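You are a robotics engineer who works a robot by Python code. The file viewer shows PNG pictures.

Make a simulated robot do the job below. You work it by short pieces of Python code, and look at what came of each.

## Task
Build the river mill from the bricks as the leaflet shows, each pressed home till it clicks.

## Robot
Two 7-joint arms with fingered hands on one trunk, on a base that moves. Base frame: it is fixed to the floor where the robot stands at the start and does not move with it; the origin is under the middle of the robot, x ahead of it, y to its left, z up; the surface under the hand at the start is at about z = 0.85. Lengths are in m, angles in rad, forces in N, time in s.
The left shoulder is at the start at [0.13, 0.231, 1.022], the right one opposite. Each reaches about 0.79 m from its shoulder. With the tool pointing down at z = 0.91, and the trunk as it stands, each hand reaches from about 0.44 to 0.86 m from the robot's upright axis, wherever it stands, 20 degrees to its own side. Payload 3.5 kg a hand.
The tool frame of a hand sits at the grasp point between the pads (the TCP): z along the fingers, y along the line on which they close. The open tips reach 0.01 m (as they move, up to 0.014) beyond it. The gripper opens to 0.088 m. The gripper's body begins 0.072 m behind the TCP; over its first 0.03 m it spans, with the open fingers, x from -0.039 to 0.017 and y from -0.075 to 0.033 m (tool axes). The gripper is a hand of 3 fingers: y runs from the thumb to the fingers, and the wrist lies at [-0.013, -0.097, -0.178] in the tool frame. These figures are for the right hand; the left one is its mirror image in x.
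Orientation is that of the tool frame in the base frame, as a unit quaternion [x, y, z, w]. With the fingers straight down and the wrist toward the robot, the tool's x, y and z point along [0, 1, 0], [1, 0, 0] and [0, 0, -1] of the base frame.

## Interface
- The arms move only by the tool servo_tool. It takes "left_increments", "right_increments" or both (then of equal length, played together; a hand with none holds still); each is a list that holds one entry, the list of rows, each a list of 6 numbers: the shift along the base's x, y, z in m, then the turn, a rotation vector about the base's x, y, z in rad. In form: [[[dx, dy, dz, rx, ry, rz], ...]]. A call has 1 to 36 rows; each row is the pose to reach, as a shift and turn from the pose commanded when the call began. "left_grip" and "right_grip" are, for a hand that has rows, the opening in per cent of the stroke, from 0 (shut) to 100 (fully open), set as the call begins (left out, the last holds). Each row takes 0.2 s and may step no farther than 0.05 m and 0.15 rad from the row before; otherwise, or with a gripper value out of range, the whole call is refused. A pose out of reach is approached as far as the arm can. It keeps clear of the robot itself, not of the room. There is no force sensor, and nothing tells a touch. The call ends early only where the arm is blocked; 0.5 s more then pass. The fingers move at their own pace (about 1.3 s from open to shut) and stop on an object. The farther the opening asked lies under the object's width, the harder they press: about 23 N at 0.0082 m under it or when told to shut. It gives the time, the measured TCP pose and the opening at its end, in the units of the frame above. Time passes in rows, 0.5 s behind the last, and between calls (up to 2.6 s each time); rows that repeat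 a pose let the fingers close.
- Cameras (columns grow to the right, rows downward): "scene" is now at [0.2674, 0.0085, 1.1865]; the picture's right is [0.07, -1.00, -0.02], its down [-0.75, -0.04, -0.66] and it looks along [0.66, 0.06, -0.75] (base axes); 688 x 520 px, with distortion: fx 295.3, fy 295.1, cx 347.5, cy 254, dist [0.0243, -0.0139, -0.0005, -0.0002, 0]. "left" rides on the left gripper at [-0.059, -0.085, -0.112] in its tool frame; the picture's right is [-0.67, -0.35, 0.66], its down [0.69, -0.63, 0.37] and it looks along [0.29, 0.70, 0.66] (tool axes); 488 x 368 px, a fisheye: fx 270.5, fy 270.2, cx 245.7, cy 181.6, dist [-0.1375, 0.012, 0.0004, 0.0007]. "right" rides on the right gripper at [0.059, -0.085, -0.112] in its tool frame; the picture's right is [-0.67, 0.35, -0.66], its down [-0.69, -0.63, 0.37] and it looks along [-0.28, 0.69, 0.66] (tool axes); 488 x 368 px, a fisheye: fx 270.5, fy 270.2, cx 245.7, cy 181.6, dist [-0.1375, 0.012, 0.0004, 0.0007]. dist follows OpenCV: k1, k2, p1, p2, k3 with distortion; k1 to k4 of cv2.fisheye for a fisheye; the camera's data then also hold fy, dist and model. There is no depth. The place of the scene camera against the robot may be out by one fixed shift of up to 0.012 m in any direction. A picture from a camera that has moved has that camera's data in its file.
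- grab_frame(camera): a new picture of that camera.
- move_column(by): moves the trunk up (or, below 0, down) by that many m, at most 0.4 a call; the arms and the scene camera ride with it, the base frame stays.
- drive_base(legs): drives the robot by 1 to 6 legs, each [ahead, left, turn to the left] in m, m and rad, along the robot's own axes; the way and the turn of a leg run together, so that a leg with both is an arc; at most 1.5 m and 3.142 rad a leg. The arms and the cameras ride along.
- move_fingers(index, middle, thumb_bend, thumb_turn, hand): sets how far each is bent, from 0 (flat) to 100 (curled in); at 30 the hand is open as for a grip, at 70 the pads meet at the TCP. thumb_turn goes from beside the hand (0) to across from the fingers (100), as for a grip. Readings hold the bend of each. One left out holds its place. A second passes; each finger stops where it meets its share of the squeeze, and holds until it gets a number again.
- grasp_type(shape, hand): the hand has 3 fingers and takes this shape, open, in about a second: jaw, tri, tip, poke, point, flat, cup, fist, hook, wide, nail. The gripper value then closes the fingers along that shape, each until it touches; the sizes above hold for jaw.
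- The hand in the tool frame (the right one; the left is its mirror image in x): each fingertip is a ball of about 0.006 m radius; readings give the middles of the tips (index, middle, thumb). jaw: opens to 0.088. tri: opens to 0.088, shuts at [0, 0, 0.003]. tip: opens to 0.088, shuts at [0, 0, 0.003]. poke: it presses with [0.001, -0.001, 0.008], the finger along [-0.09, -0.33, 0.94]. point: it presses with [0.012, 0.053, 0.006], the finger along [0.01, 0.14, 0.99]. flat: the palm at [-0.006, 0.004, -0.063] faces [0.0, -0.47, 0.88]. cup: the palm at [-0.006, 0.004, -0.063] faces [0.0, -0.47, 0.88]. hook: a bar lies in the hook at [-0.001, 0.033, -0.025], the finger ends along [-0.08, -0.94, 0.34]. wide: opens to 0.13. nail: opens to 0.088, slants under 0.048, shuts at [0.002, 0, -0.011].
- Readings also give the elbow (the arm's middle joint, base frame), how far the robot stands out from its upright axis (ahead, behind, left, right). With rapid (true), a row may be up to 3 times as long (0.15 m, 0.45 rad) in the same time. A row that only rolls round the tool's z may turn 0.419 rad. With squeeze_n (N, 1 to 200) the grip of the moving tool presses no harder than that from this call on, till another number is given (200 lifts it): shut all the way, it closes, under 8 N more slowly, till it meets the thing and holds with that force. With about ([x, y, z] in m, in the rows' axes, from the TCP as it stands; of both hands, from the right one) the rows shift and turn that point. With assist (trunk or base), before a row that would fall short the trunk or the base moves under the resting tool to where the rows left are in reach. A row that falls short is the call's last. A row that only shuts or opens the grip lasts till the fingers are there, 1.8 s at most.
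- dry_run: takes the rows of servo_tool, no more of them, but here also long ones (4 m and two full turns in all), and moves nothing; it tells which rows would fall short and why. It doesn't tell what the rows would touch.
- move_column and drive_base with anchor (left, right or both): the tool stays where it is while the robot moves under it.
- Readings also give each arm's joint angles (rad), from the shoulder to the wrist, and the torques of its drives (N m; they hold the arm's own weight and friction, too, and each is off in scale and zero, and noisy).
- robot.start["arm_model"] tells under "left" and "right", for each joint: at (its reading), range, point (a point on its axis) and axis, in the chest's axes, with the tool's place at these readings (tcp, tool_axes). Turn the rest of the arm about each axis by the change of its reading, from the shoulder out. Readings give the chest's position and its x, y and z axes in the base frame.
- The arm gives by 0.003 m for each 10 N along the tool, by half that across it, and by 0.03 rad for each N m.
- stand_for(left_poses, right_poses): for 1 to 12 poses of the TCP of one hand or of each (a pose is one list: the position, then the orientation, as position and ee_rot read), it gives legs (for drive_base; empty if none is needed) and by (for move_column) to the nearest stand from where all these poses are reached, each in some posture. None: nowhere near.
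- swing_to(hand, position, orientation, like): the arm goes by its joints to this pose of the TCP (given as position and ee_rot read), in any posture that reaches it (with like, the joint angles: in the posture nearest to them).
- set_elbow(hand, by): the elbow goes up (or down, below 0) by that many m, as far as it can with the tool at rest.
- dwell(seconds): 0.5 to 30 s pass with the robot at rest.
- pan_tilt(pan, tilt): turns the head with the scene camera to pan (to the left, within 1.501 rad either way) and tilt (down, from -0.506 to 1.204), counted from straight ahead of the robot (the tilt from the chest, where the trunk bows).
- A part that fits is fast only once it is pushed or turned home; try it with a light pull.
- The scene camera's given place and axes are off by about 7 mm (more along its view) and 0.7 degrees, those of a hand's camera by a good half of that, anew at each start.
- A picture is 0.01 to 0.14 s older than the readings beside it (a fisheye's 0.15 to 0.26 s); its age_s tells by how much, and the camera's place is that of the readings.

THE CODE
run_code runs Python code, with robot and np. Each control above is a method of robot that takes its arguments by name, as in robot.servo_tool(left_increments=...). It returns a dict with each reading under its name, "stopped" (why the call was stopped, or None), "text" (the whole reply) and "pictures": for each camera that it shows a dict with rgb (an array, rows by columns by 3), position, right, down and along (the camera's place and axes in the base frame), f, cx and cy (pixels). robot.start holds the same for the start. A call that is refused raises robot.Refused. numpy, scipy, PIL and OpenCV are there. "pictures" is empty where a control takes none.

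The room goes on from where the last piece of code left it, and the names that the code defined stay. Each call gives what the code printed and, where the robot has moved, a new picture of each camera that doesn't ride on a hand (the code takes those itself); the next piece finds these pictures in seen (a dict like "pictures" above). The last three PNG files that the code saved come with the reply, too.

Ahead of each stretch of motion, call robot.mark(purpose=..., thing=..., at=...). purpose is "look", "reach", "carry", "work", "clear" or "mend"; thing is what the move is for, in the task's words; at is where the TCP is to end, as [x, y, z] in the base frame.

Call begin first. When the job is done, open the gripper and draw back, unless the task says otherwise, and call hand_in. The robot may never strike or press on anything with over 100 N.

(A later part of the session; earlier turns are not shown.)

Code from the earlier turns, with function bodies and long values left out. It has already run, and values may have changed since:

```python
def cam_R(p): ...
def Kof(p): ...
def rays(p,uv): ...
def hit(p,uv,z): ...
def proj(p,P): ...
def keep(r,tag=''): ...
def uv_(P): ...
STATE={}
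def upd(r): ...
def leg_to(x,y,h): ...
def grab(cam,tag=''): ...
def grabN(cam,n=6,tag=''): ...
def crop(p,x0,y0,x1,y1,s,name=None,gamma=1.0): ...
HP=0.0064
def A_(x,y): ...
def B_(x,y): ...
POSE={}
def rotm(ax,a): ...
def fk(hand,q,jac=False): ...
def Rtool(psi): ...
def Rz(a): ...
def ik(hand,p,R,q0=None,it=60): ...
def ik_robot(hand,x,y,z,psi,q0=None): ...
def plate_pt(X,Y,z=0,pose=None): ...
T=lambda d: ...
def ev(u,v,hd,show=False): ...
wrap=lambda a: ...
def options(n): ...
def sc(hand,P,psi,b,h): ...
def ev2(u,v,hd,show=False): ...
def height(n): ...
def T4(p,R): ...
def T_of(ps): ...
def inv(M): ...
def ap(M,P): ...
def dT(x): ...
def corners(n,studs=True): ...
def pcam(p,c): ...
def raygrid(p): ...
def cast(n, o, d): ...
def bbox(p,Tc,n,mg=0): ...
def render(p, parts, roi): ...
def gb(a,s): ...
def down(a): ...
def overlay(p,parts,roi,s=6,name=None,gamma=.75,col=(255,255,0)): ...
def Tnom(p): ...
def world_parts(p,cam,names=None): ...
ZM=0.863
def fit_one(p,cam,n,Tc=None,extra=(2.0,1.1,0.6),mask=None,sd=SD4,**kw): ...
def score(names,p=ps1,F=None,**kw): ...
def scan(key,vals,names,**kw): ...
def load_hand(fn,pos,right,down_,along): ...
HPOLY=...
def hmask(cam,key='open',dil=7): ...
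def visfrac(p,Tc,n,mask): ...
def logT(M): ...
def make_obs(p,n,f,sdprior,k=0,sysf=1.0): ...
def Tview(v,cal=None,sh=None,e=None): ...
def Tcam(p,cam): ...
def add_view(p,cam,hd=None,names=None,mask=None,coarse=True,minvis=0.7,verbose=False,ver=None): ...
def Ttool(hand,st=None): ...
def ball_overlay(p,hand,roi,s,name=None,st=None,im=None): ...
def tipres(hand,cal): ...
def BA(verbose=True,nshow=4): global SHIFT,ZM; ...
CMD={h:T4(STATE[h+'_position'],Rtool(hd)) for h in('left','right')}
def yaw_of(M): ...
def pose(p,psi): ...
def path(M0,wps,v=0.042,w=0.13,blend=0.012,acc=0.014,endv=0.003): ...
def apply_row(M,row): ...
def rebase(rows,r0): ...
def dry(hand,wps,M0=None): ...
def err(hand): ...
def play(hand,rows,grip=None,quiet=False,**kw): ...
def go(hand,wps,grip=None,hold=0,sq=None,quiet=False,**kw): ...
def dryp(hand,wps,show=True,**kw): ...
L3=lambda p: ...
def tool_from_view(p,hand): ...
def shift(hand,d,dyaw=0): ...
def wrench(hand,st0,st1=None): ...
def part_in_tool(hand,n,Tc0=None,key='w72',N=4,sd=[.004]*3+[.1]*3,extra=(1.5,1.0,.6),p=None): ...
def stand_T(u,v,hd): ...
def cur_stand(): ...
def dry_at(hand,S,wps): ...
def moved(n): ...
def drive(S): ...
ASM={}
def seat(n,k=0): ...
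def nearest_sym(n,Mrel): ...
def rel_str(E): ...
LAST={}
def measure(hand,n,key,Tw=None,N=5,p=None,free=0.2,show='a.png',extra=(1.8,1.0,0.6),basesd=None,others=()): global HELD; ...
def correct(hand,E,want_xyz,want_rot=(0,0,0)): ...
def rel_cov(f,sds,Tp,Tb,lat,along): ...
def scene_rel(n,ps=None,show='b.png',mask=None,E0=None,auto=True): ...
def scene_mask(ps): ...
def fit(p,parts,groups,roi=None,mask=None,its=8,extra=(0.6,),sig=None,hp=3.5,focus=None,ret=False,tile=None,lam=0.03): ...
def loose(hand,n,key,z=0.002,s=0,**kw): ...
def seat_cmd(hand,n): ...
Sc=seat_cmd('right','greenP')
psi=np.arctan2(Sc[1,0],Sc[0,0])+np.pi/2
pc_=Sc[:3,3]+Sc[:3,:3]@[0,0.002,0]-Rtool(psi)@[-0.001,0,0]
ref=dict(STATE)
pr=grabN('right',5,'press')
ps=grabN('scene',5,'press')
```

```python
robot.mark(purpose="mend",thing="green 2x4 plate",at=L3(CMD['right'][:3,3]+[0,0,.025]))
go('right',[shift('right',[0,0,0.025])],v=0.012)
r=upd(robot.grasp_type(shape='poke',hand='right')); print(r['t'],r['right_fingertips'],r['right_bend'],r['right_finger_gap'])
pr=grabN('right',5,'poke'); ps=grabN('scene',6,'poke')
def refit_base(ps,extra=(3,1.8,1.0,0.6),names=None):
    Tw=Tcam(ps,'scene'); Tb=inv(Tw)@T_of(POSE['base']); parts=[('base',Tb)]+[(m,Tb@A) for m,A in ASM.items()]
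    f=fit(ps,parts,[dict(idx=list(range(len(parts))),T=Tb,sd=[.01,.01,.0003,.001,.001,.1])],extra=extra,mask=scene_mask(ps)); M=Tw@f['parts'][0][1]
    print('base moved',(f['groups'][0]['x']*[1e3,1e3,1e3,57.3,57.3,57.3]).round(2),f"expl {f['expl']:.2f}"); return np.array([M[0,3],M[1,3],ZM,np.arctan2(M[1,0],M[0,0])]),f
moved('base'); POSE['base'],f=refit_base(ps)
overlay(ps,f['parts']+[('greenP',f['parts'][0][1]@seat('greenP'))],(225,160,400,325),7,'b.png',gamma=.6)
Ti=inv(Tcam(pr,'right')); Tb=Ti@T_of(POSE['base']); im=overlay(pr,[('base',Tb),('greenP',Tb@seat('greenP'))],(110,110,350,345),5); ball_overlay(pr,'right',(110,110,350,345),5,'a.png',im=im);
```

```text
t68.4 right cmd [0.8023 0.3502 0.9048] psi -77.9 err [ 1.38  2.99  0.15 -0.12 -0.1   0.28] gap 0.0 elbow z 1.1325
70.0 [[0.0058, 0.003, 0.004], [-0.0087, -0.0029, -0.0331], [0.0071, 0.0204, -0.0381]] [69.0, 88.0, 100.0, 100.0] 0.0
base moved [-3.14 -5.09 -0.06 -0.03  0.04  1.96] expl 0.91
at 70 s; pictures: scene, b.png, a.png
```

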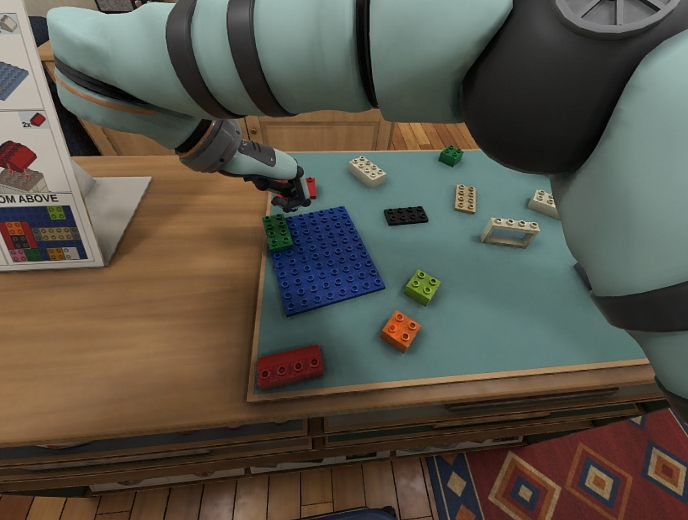

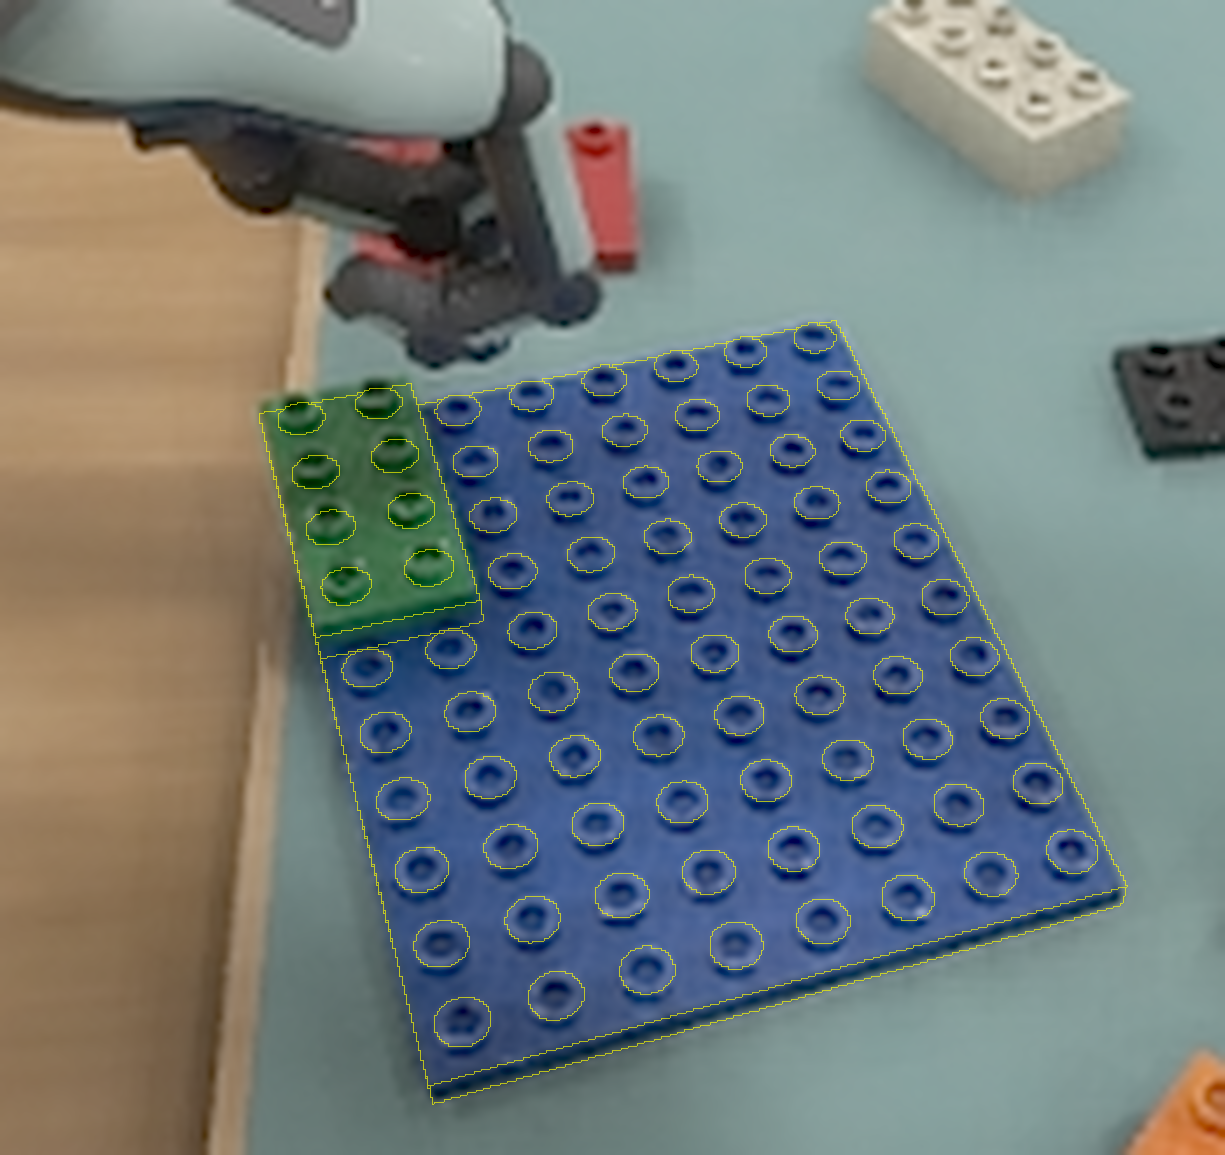

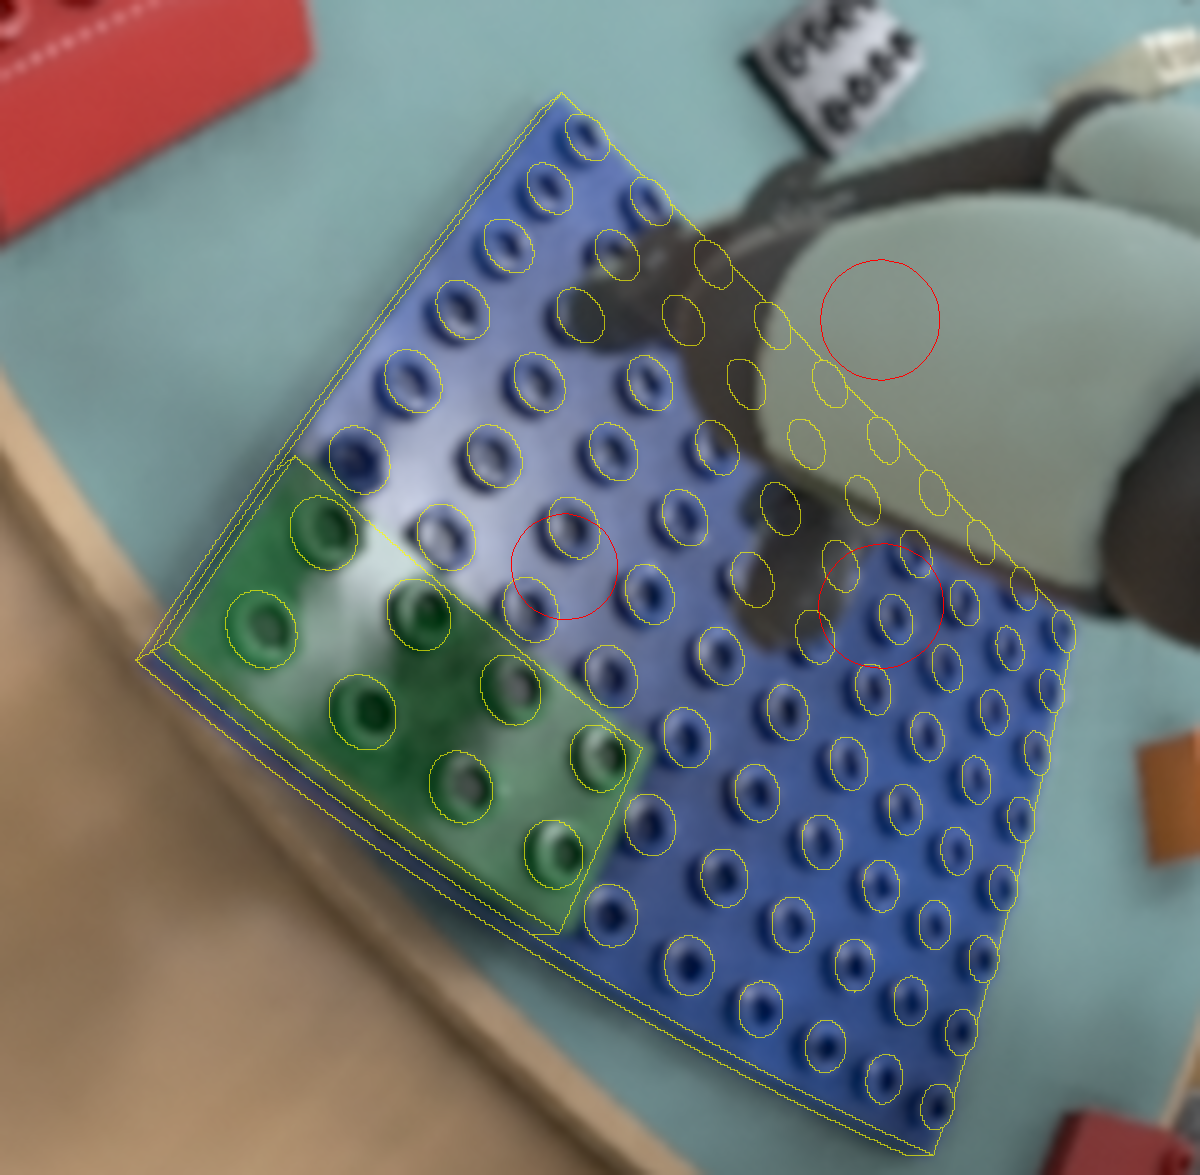

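```python
pr=grabN('right',5,'poke'); ps=grabN('scene',6,'poke')
im=crop(pr,110,110,350,345,5,None,.55); ball_overlay(pr,'right',(110,110,350,345),5,'c.png',im=im);
HPOLY['poke']=np.array([(505,560),(520,500),(600,400),(560,330),(590,260),(740,215),(800,160),(1050,120),(1100,85),(1890,200),(1890,1290),(1400,1290),(1400,800),(1180,650),(960,590),(940,650),(850,680),(740,650),(700,560),(620,600),(560,625)])/5+[110,110]
E=loose('right','greenP','poke',p=pr,z=0.001); Ef=scene_rel('greenP',ps)
```

```text
greenP vs seat dXYZ [-0.04 -0.43  3.22] rot [-1.03  0.02 -0.12] expl 0.93 sd mm [[0.04, 0.06, 0.09], [0.14, 0.18, 0.3]] | base shift [-0.2 -0.  -0.3  0.2 -0.2 -0.1]
   scene dXYZ [-0.43 -0.06  2.57] rot [-0.57 -0.07  0.08] expl 0.92 chi 0.6 => fused [ 0.04 -0.25  2.98] +- [0.16 0.17 0.27]
at 70 s; pictures: c.png, a.png, b.png
```

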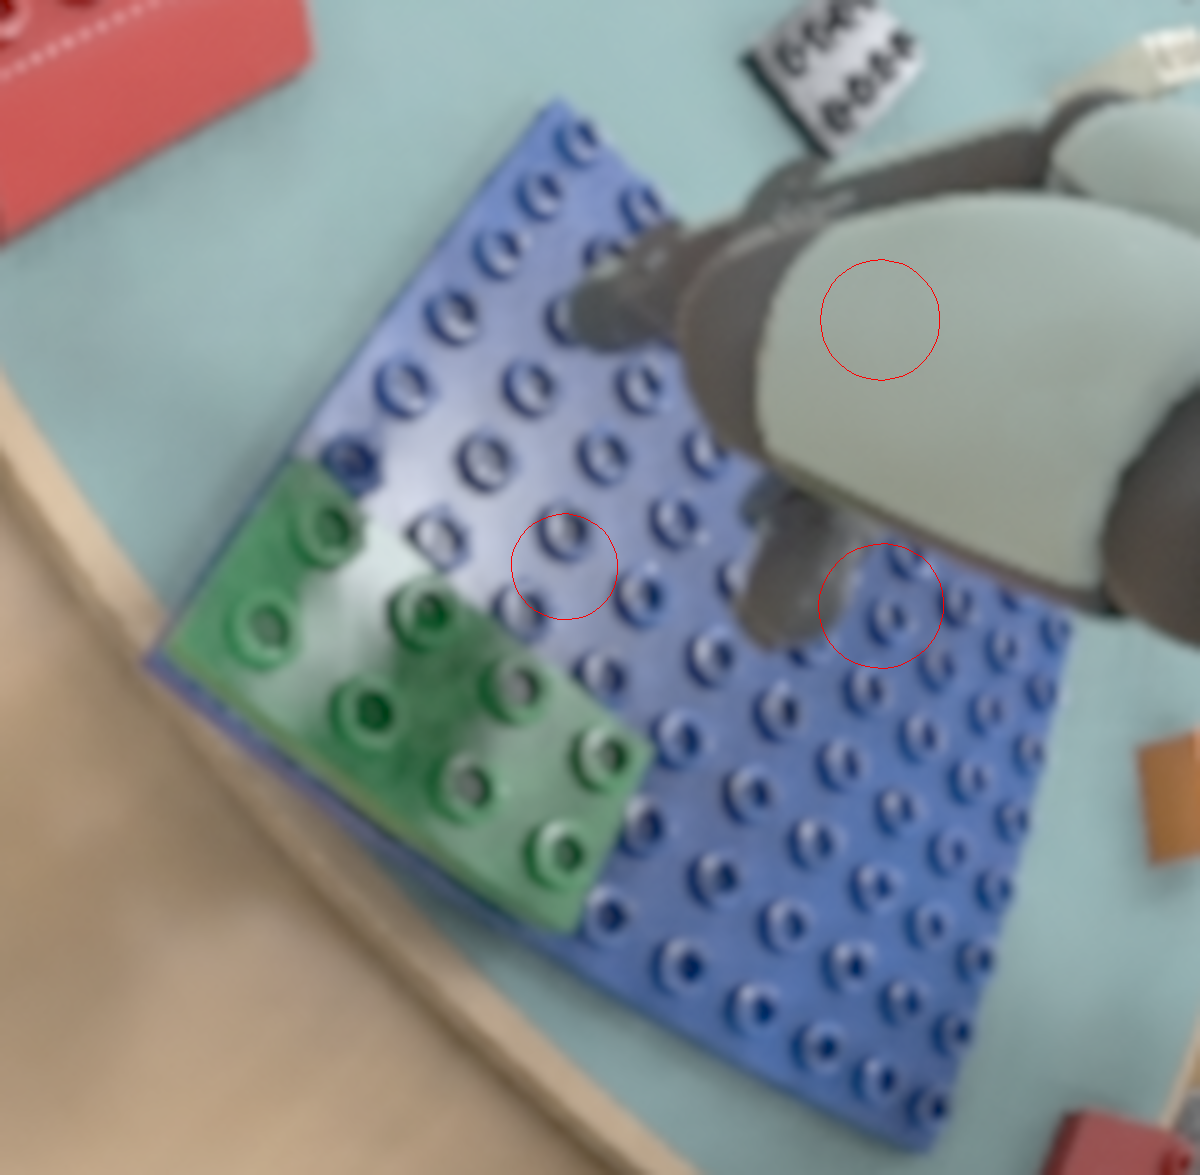

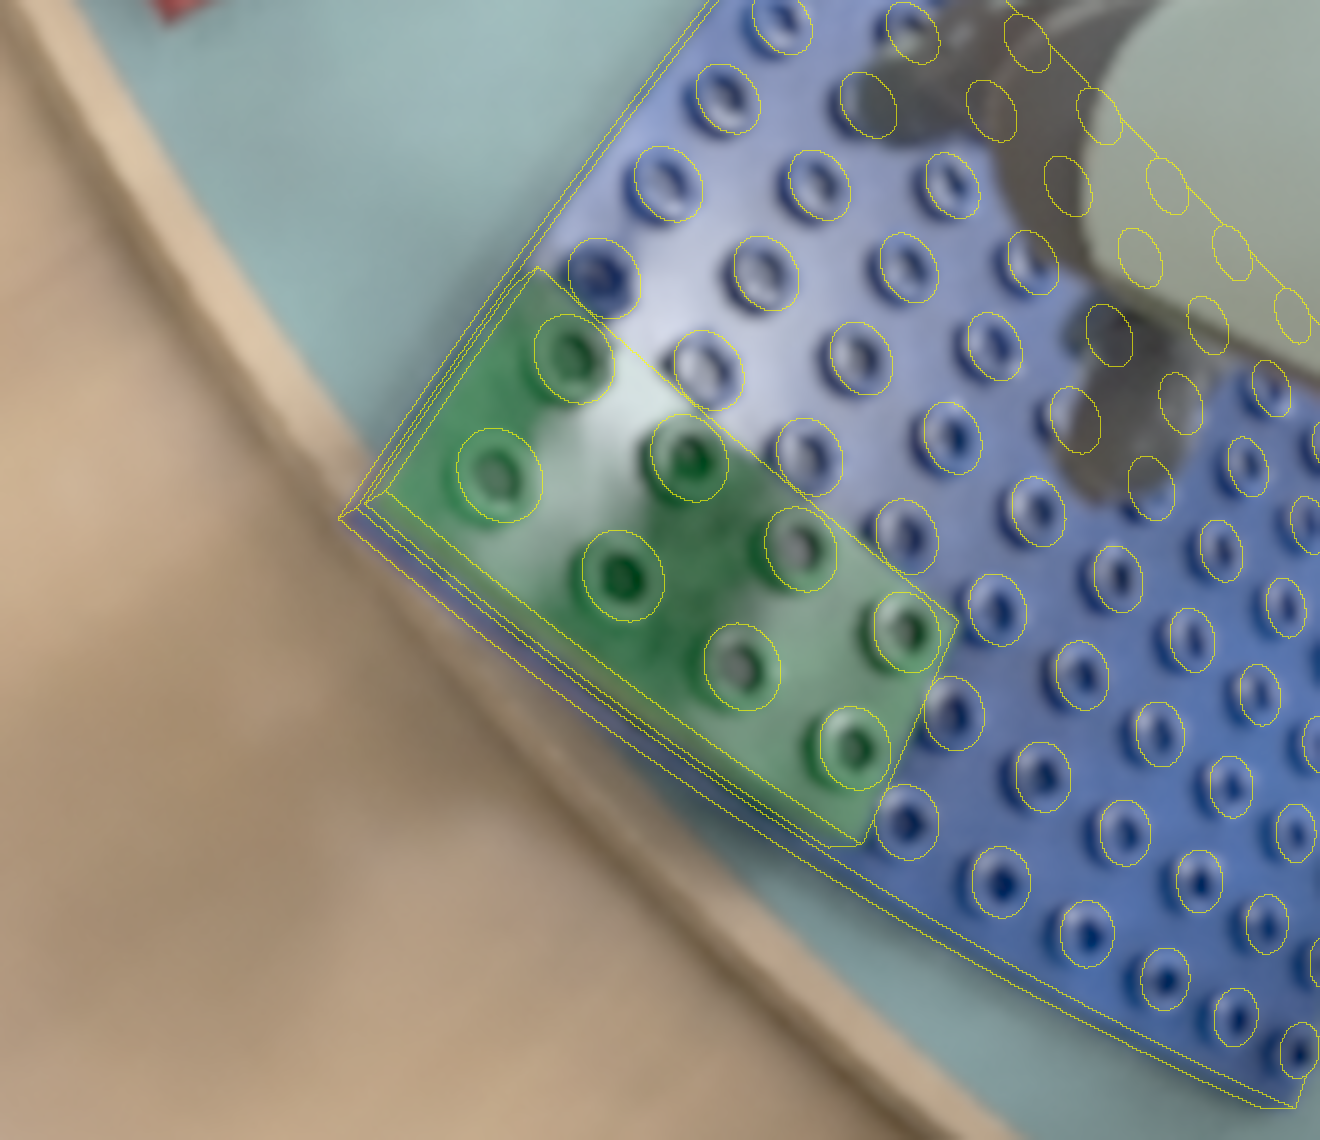

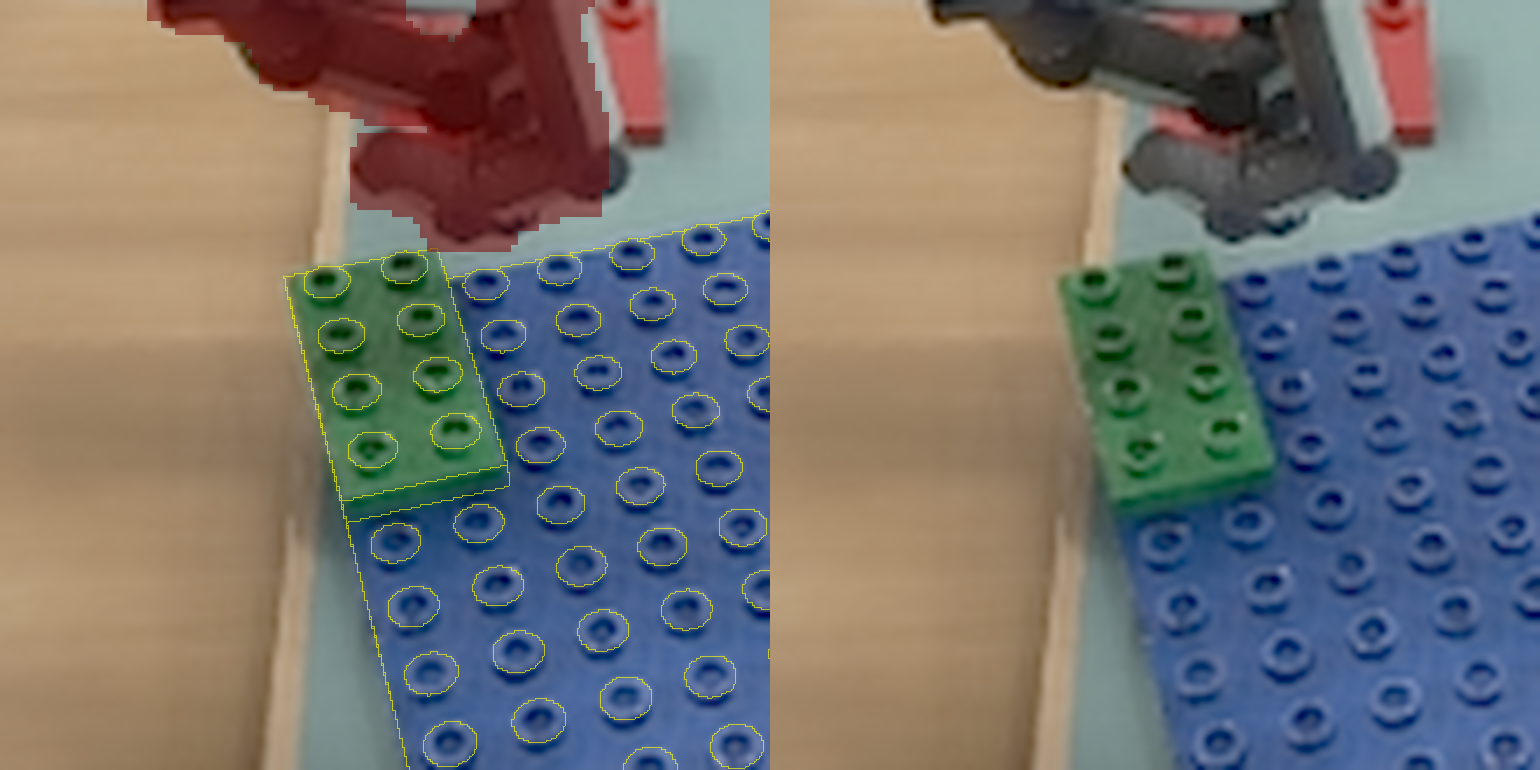

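```python
Sc=seat_cmd('right','greenP'); psi=np.arctan2(Sc[1,0],Sc[0,0])+np.pi/2
pc_=Sc[:3,3]-Rtool(psi)@[0.002,0.001,0]
robot.mark(purpose="work",thing="green 2x4 plate",at=L3(pc_+[0,0,.015]))
go('right',[pose(pc_+[0,0,.025],psi)],v=0.008,endv=0.001); ref=dict(STATE); print(STATE['right_fingertips'],STATE['right_bend'])
pr=grabN('right',5,'poke'); im=crop(pr,110,110,350,345,5,None,.55); ball_overlay(pr,'right',(110,110,350,345),5,'c.png',im=im);
E=loose('right','greenP','poke',p=pr,z=0.003); Ef=scene_rel('greenP'); print('tip vs seat',ap(inv(LAST['Tb_tool']@LAST['S0']),STATE['right_fingertips'][0])*1e3)
```

```text
t71.3 right cmd [0.8026 0.3594 0.89  ] psi -76.6 err [ 1.2   2.12  0.29  0.11 -0.12  0.23] gap 0.0 elbow z 1.1224
[[0.0049, -0.0127, -0.0035], [-0.0096, -0.0056, -0.0326], [0.007, 0.0157, -0.039]] [75.0, 88.0, 100.0, 100.0]
greenP vs seat dXYZ [-0.19 -0.22  3.39] rot [-0.09  0.32  0.21] expl 0.93 sd mm [[0.05, 0.07, 0.09], [0.08, 0.13, 0.17]] | base shift [ 0.1  0.  -0.1  0.  -0.  -0. ]
   scene dXYZ [-0.23  0.19  2.86] rot [ 0.13  0.08 -0.52] expl 0.91 chi 0.4 => fused [-0.05  0.04  3.03] +- [0.17 0.21 0.3 ]
tip vs seat [ -3.346  -13.1885  28.9681]
at 71 s; pictures: scene, c.png, a.png, b.png
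```

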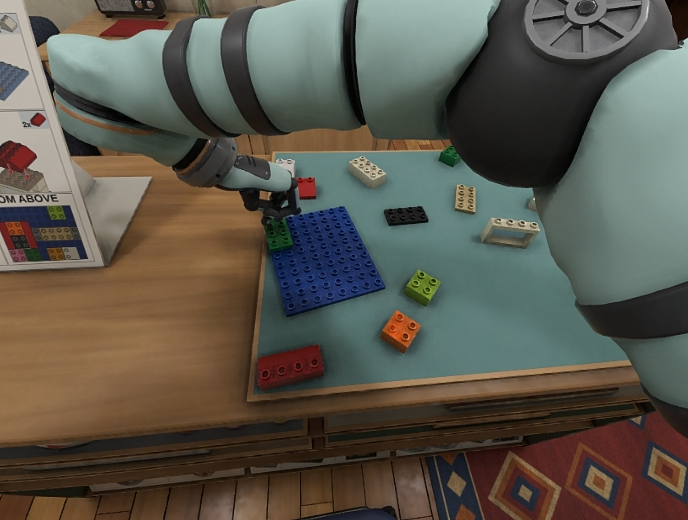

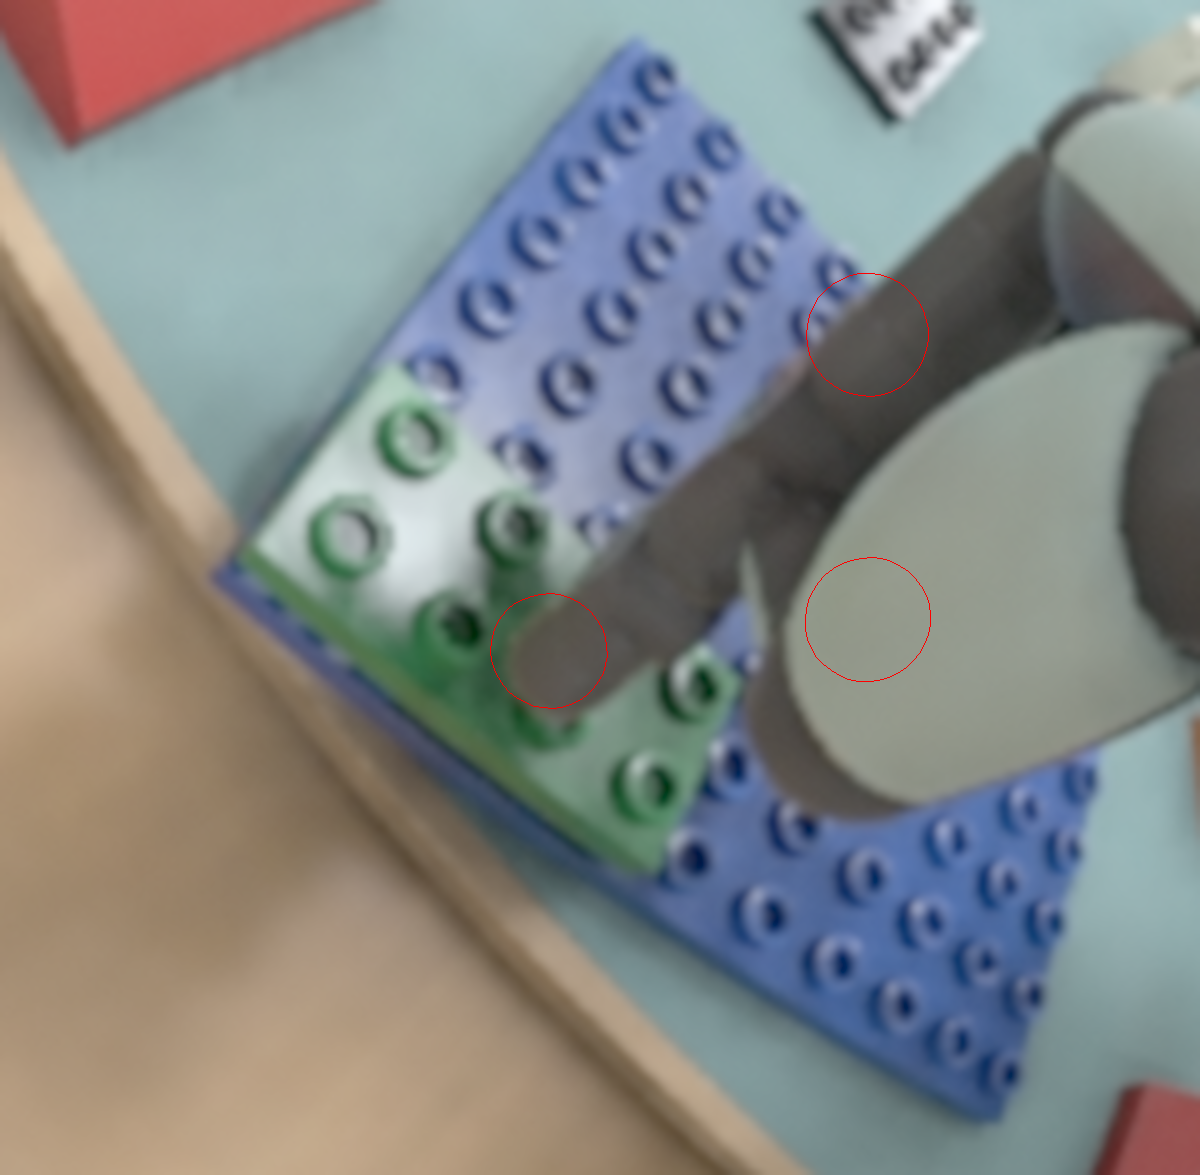

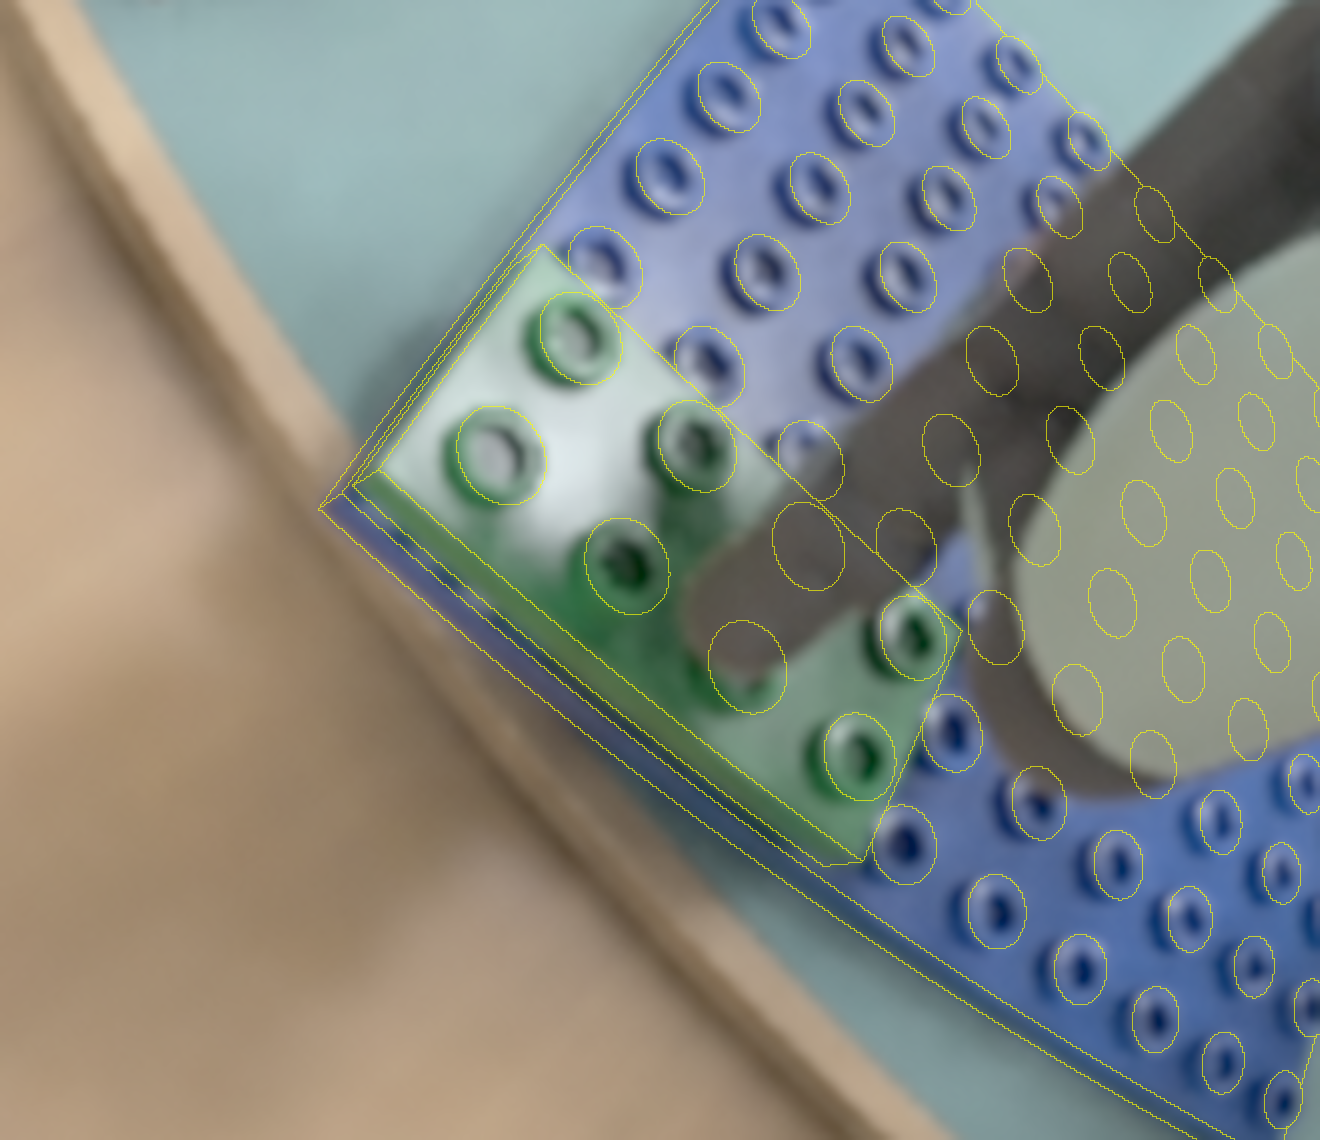

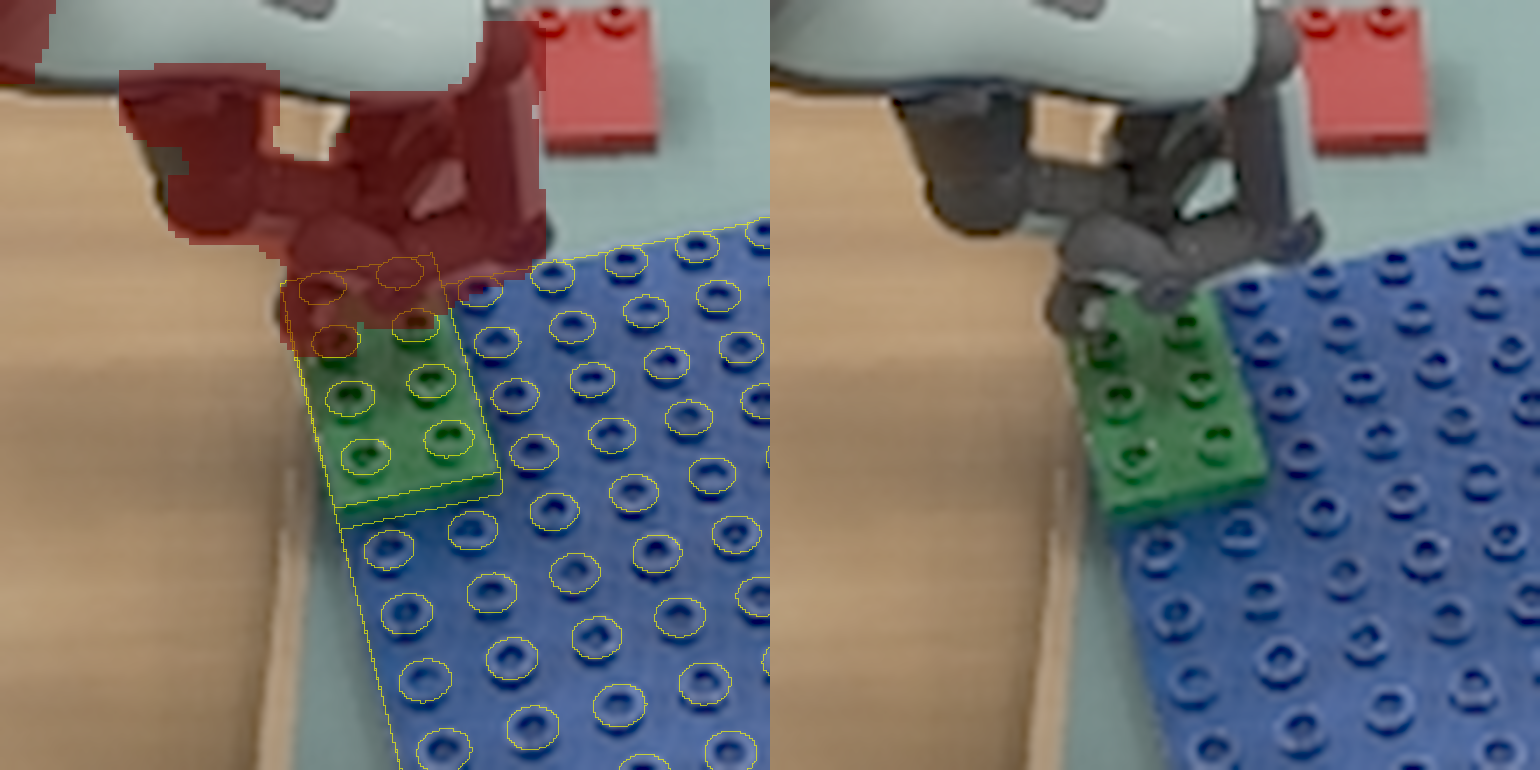

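```python
play('right',np.zeros((1,6)),grip=100); print(STATE['right_fingertips'],STATE['right_bend'],STATE['right_shape'])
pr=grabN('right',5,'poke'); im=crop(pr,110,110,350,345,5,None,.55); ball_overlay(pr,'right',(110,110,350,345),5,'c.png',im=im);
ps=grabN('scene',5,'press'); crop(ps,225,160,335,270,8,'b.png',.55);
print('tip vs seat',ap(inv(LAST['Tb_tool']@LAST['S0']),STATE['right_fingertips'][0])*1e3)
```

```text
t71.8 right cmd [0.8026 0.3594 0.89  ] psi -76.6 err [ 1.7   3.22 -0.61  0.11 -0.12  0.23] gap 0.0 elbow z 1.1237
[[0.0049, -0.0127, -0.0035], [-0.0096, -0.0056, -0.0326], [0.007, 0.0157, -0.039]] [75.0, 88.0, 100.0, 100.0] poke
tip vs seat [ -3.346  -13.1885  28.9681]
at 72 s; pictures: scene, c.png, b.png
```

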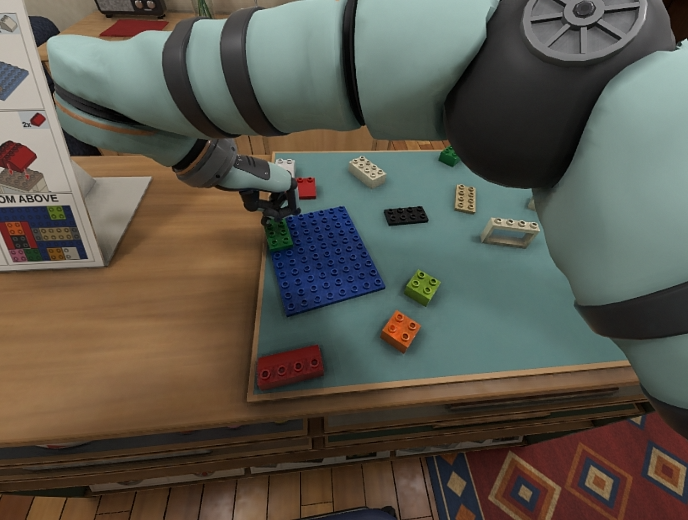

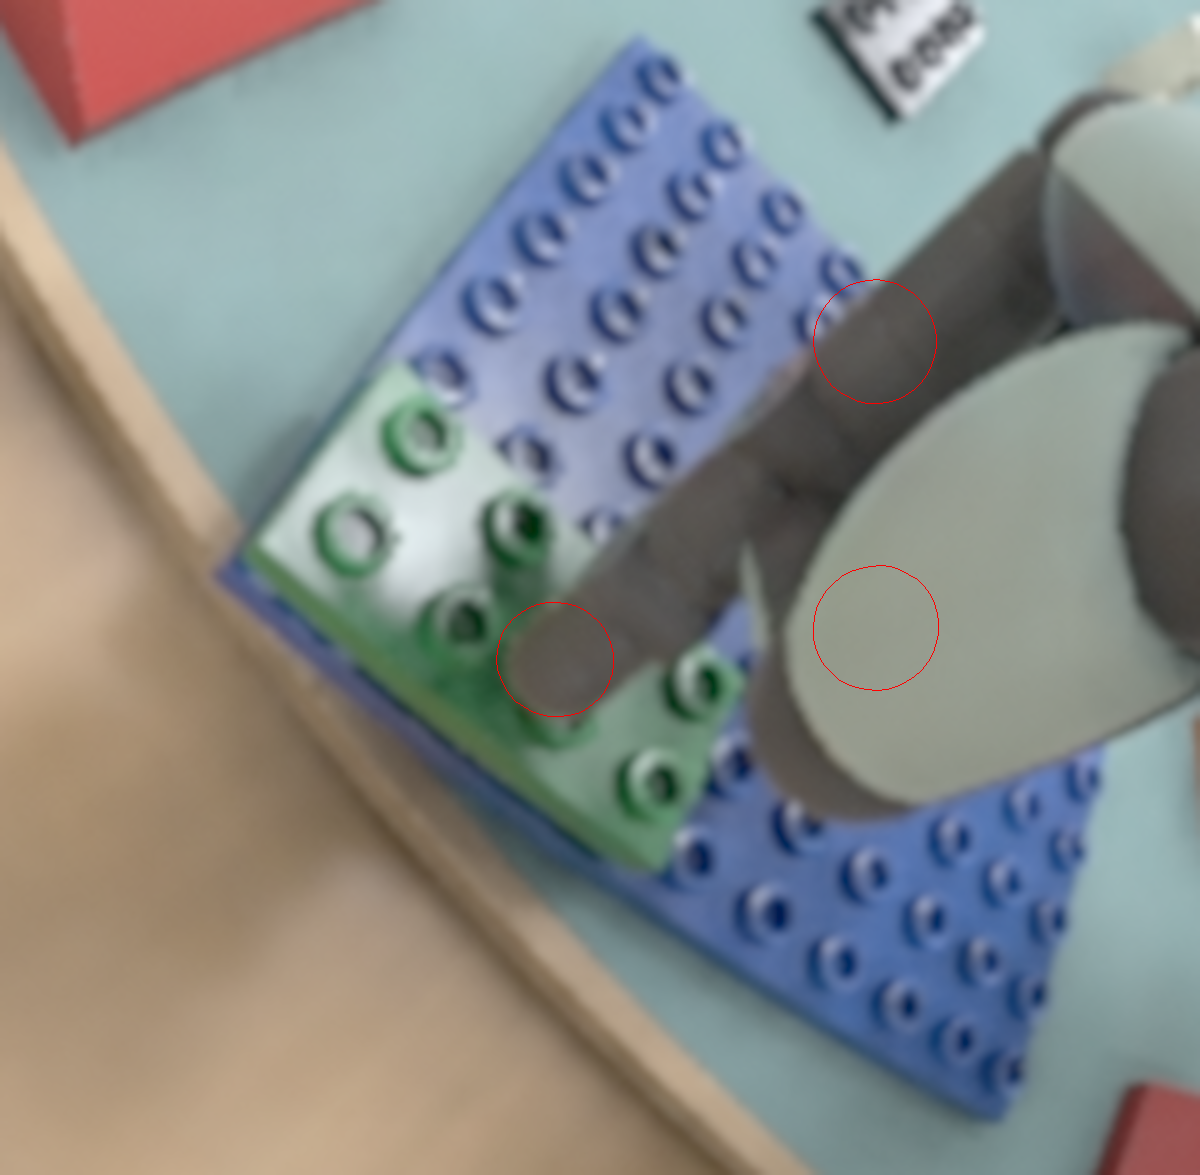

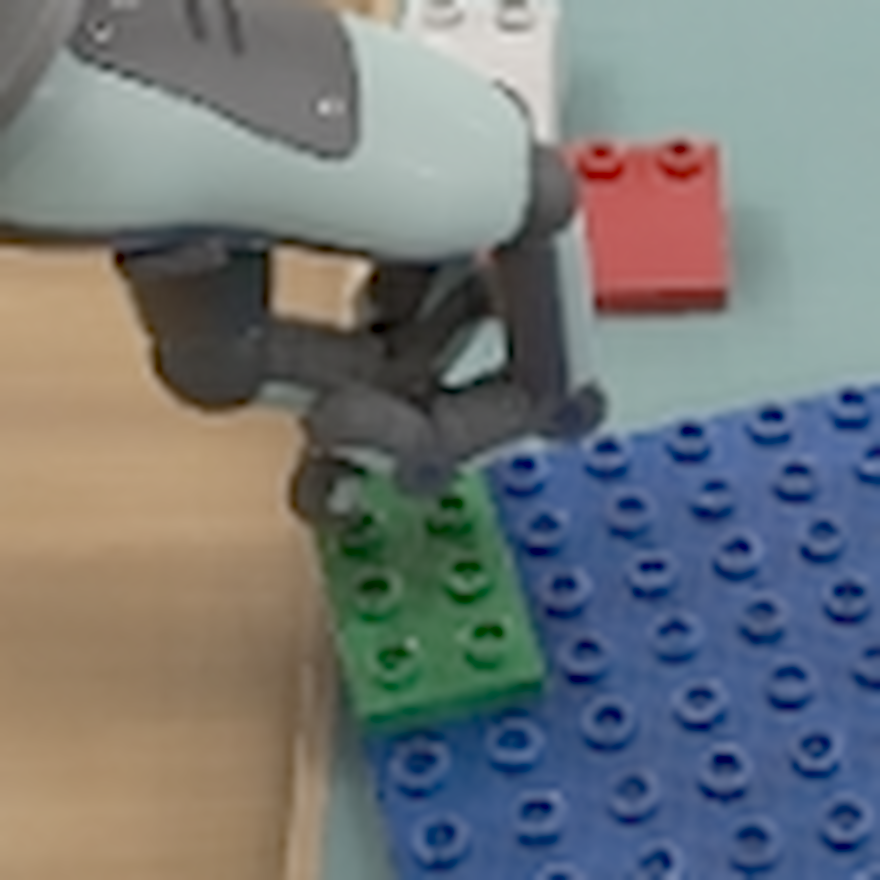

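```python
HPOLY['poke2']=np.array([(495,660),(520,610),(600,550),(740,420),(800,360),(1030,145),(1100,85),(1890,200),(1890,1290),(1400,1290),(1400,800),(1190,690),(1000,780),(870,825),(790,805),(745,720),(735,620),(660,665),(570,720),(520,710)])/5+[110,110]
d=Sc[:3,:3]@[0.0033,0.0132,0]
robot.mark(purpose="work",thing="green 2x4 plate",at=L3(CMD['right'][:3,3]+d+[0,0,-.02]))
go('right',[shift('right',d+[0,0,-.005]),shift('right',d+[0,0,-.0125])],v=0.006,endv=0.001,blend=0.002); ref=dict(STATE)
for dz in(0.004,0.004):
    go('right',[shift('right',[0,0,-dz])],v=0.002,endv=0.001); print(wrench('right',ref),STATE['right_fingertips'][0])
    E=loose('right','greenP','poke2'); print('  tip vs seat',ap(inv(LAST['Tb_tool']@LAST['S0']),STATE['right_fingertips'][0])*1e3,'tool',(inv(LAST['Tb_tool'])[2,3]-HP)*1e3)
    if abs(STATE['right_fingertips'][0][1]+0.0127)>0.004: break
Ef=scene_rel('greenP')
```

```text
t73.3 right cmd [0.7973 0.3468 0.8775] psi -76.6 err [ 1.89  3.06  0.79  0.11 -0.12  0.23] gap 0.0 elbow z 1.1173
t74.3 right cmd [0.7973 0.3468 0.8735] psi -76.6 err [ 1.29  2.36  2.19  0.1  -0.24  0.12] gap 0.0 elbow z 1.1143
[ 2.4242 -1.4988  6.6629] [0.0035, -0.0112, -0.0029]
greenP vs seat dXYZ [-0.    0.12  2.56] rot [-2.4   0.48 -0.02] expl 0.93 sd mm [[0.04, 0.06, 0.08], [0.07, 0.12, 0.14]] | base shift [-0.1 -0.4  0.1  0.2  0.   0. ]
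  tip vs seat [ 0.6131  1.9316 14.1561] tool 11.21932648920584
t75.0 right cmd [0.7973 0.3468 0.8695] psi -76.6 err [-0.61  3.26  4.09  0.09 -0.35  0.12] gap 0.0 elbow z 1.113
[-0.0277 -2.0275 12.171 ] [0.0035, -0.0112, -0.0029]
greenP vs seat dXYZ [ 0.11 -0.04  1.4 ] rot [-6.41  0.25 -0.05] expl 0.92 sd mm [[0.04, 0.06, 0.08], [0.08, 0.14, 0.15]] | base shift [-0.1 -0.2  0.1  0.   0.   0. ]
  tip vs seat [ 2.2918  1.3603 11.8808] tool 8.93009271927299
   scene dXYZ [ 0.05 -0.23  1.87] rot [-6.61  0.68  0.01] expl 0.90 chi 0.2 => fused [-0.02 -0.21  1.69] +- [0.2  0.23 0.37]
at 75 s; pictures: scene, a.png, b.png
```

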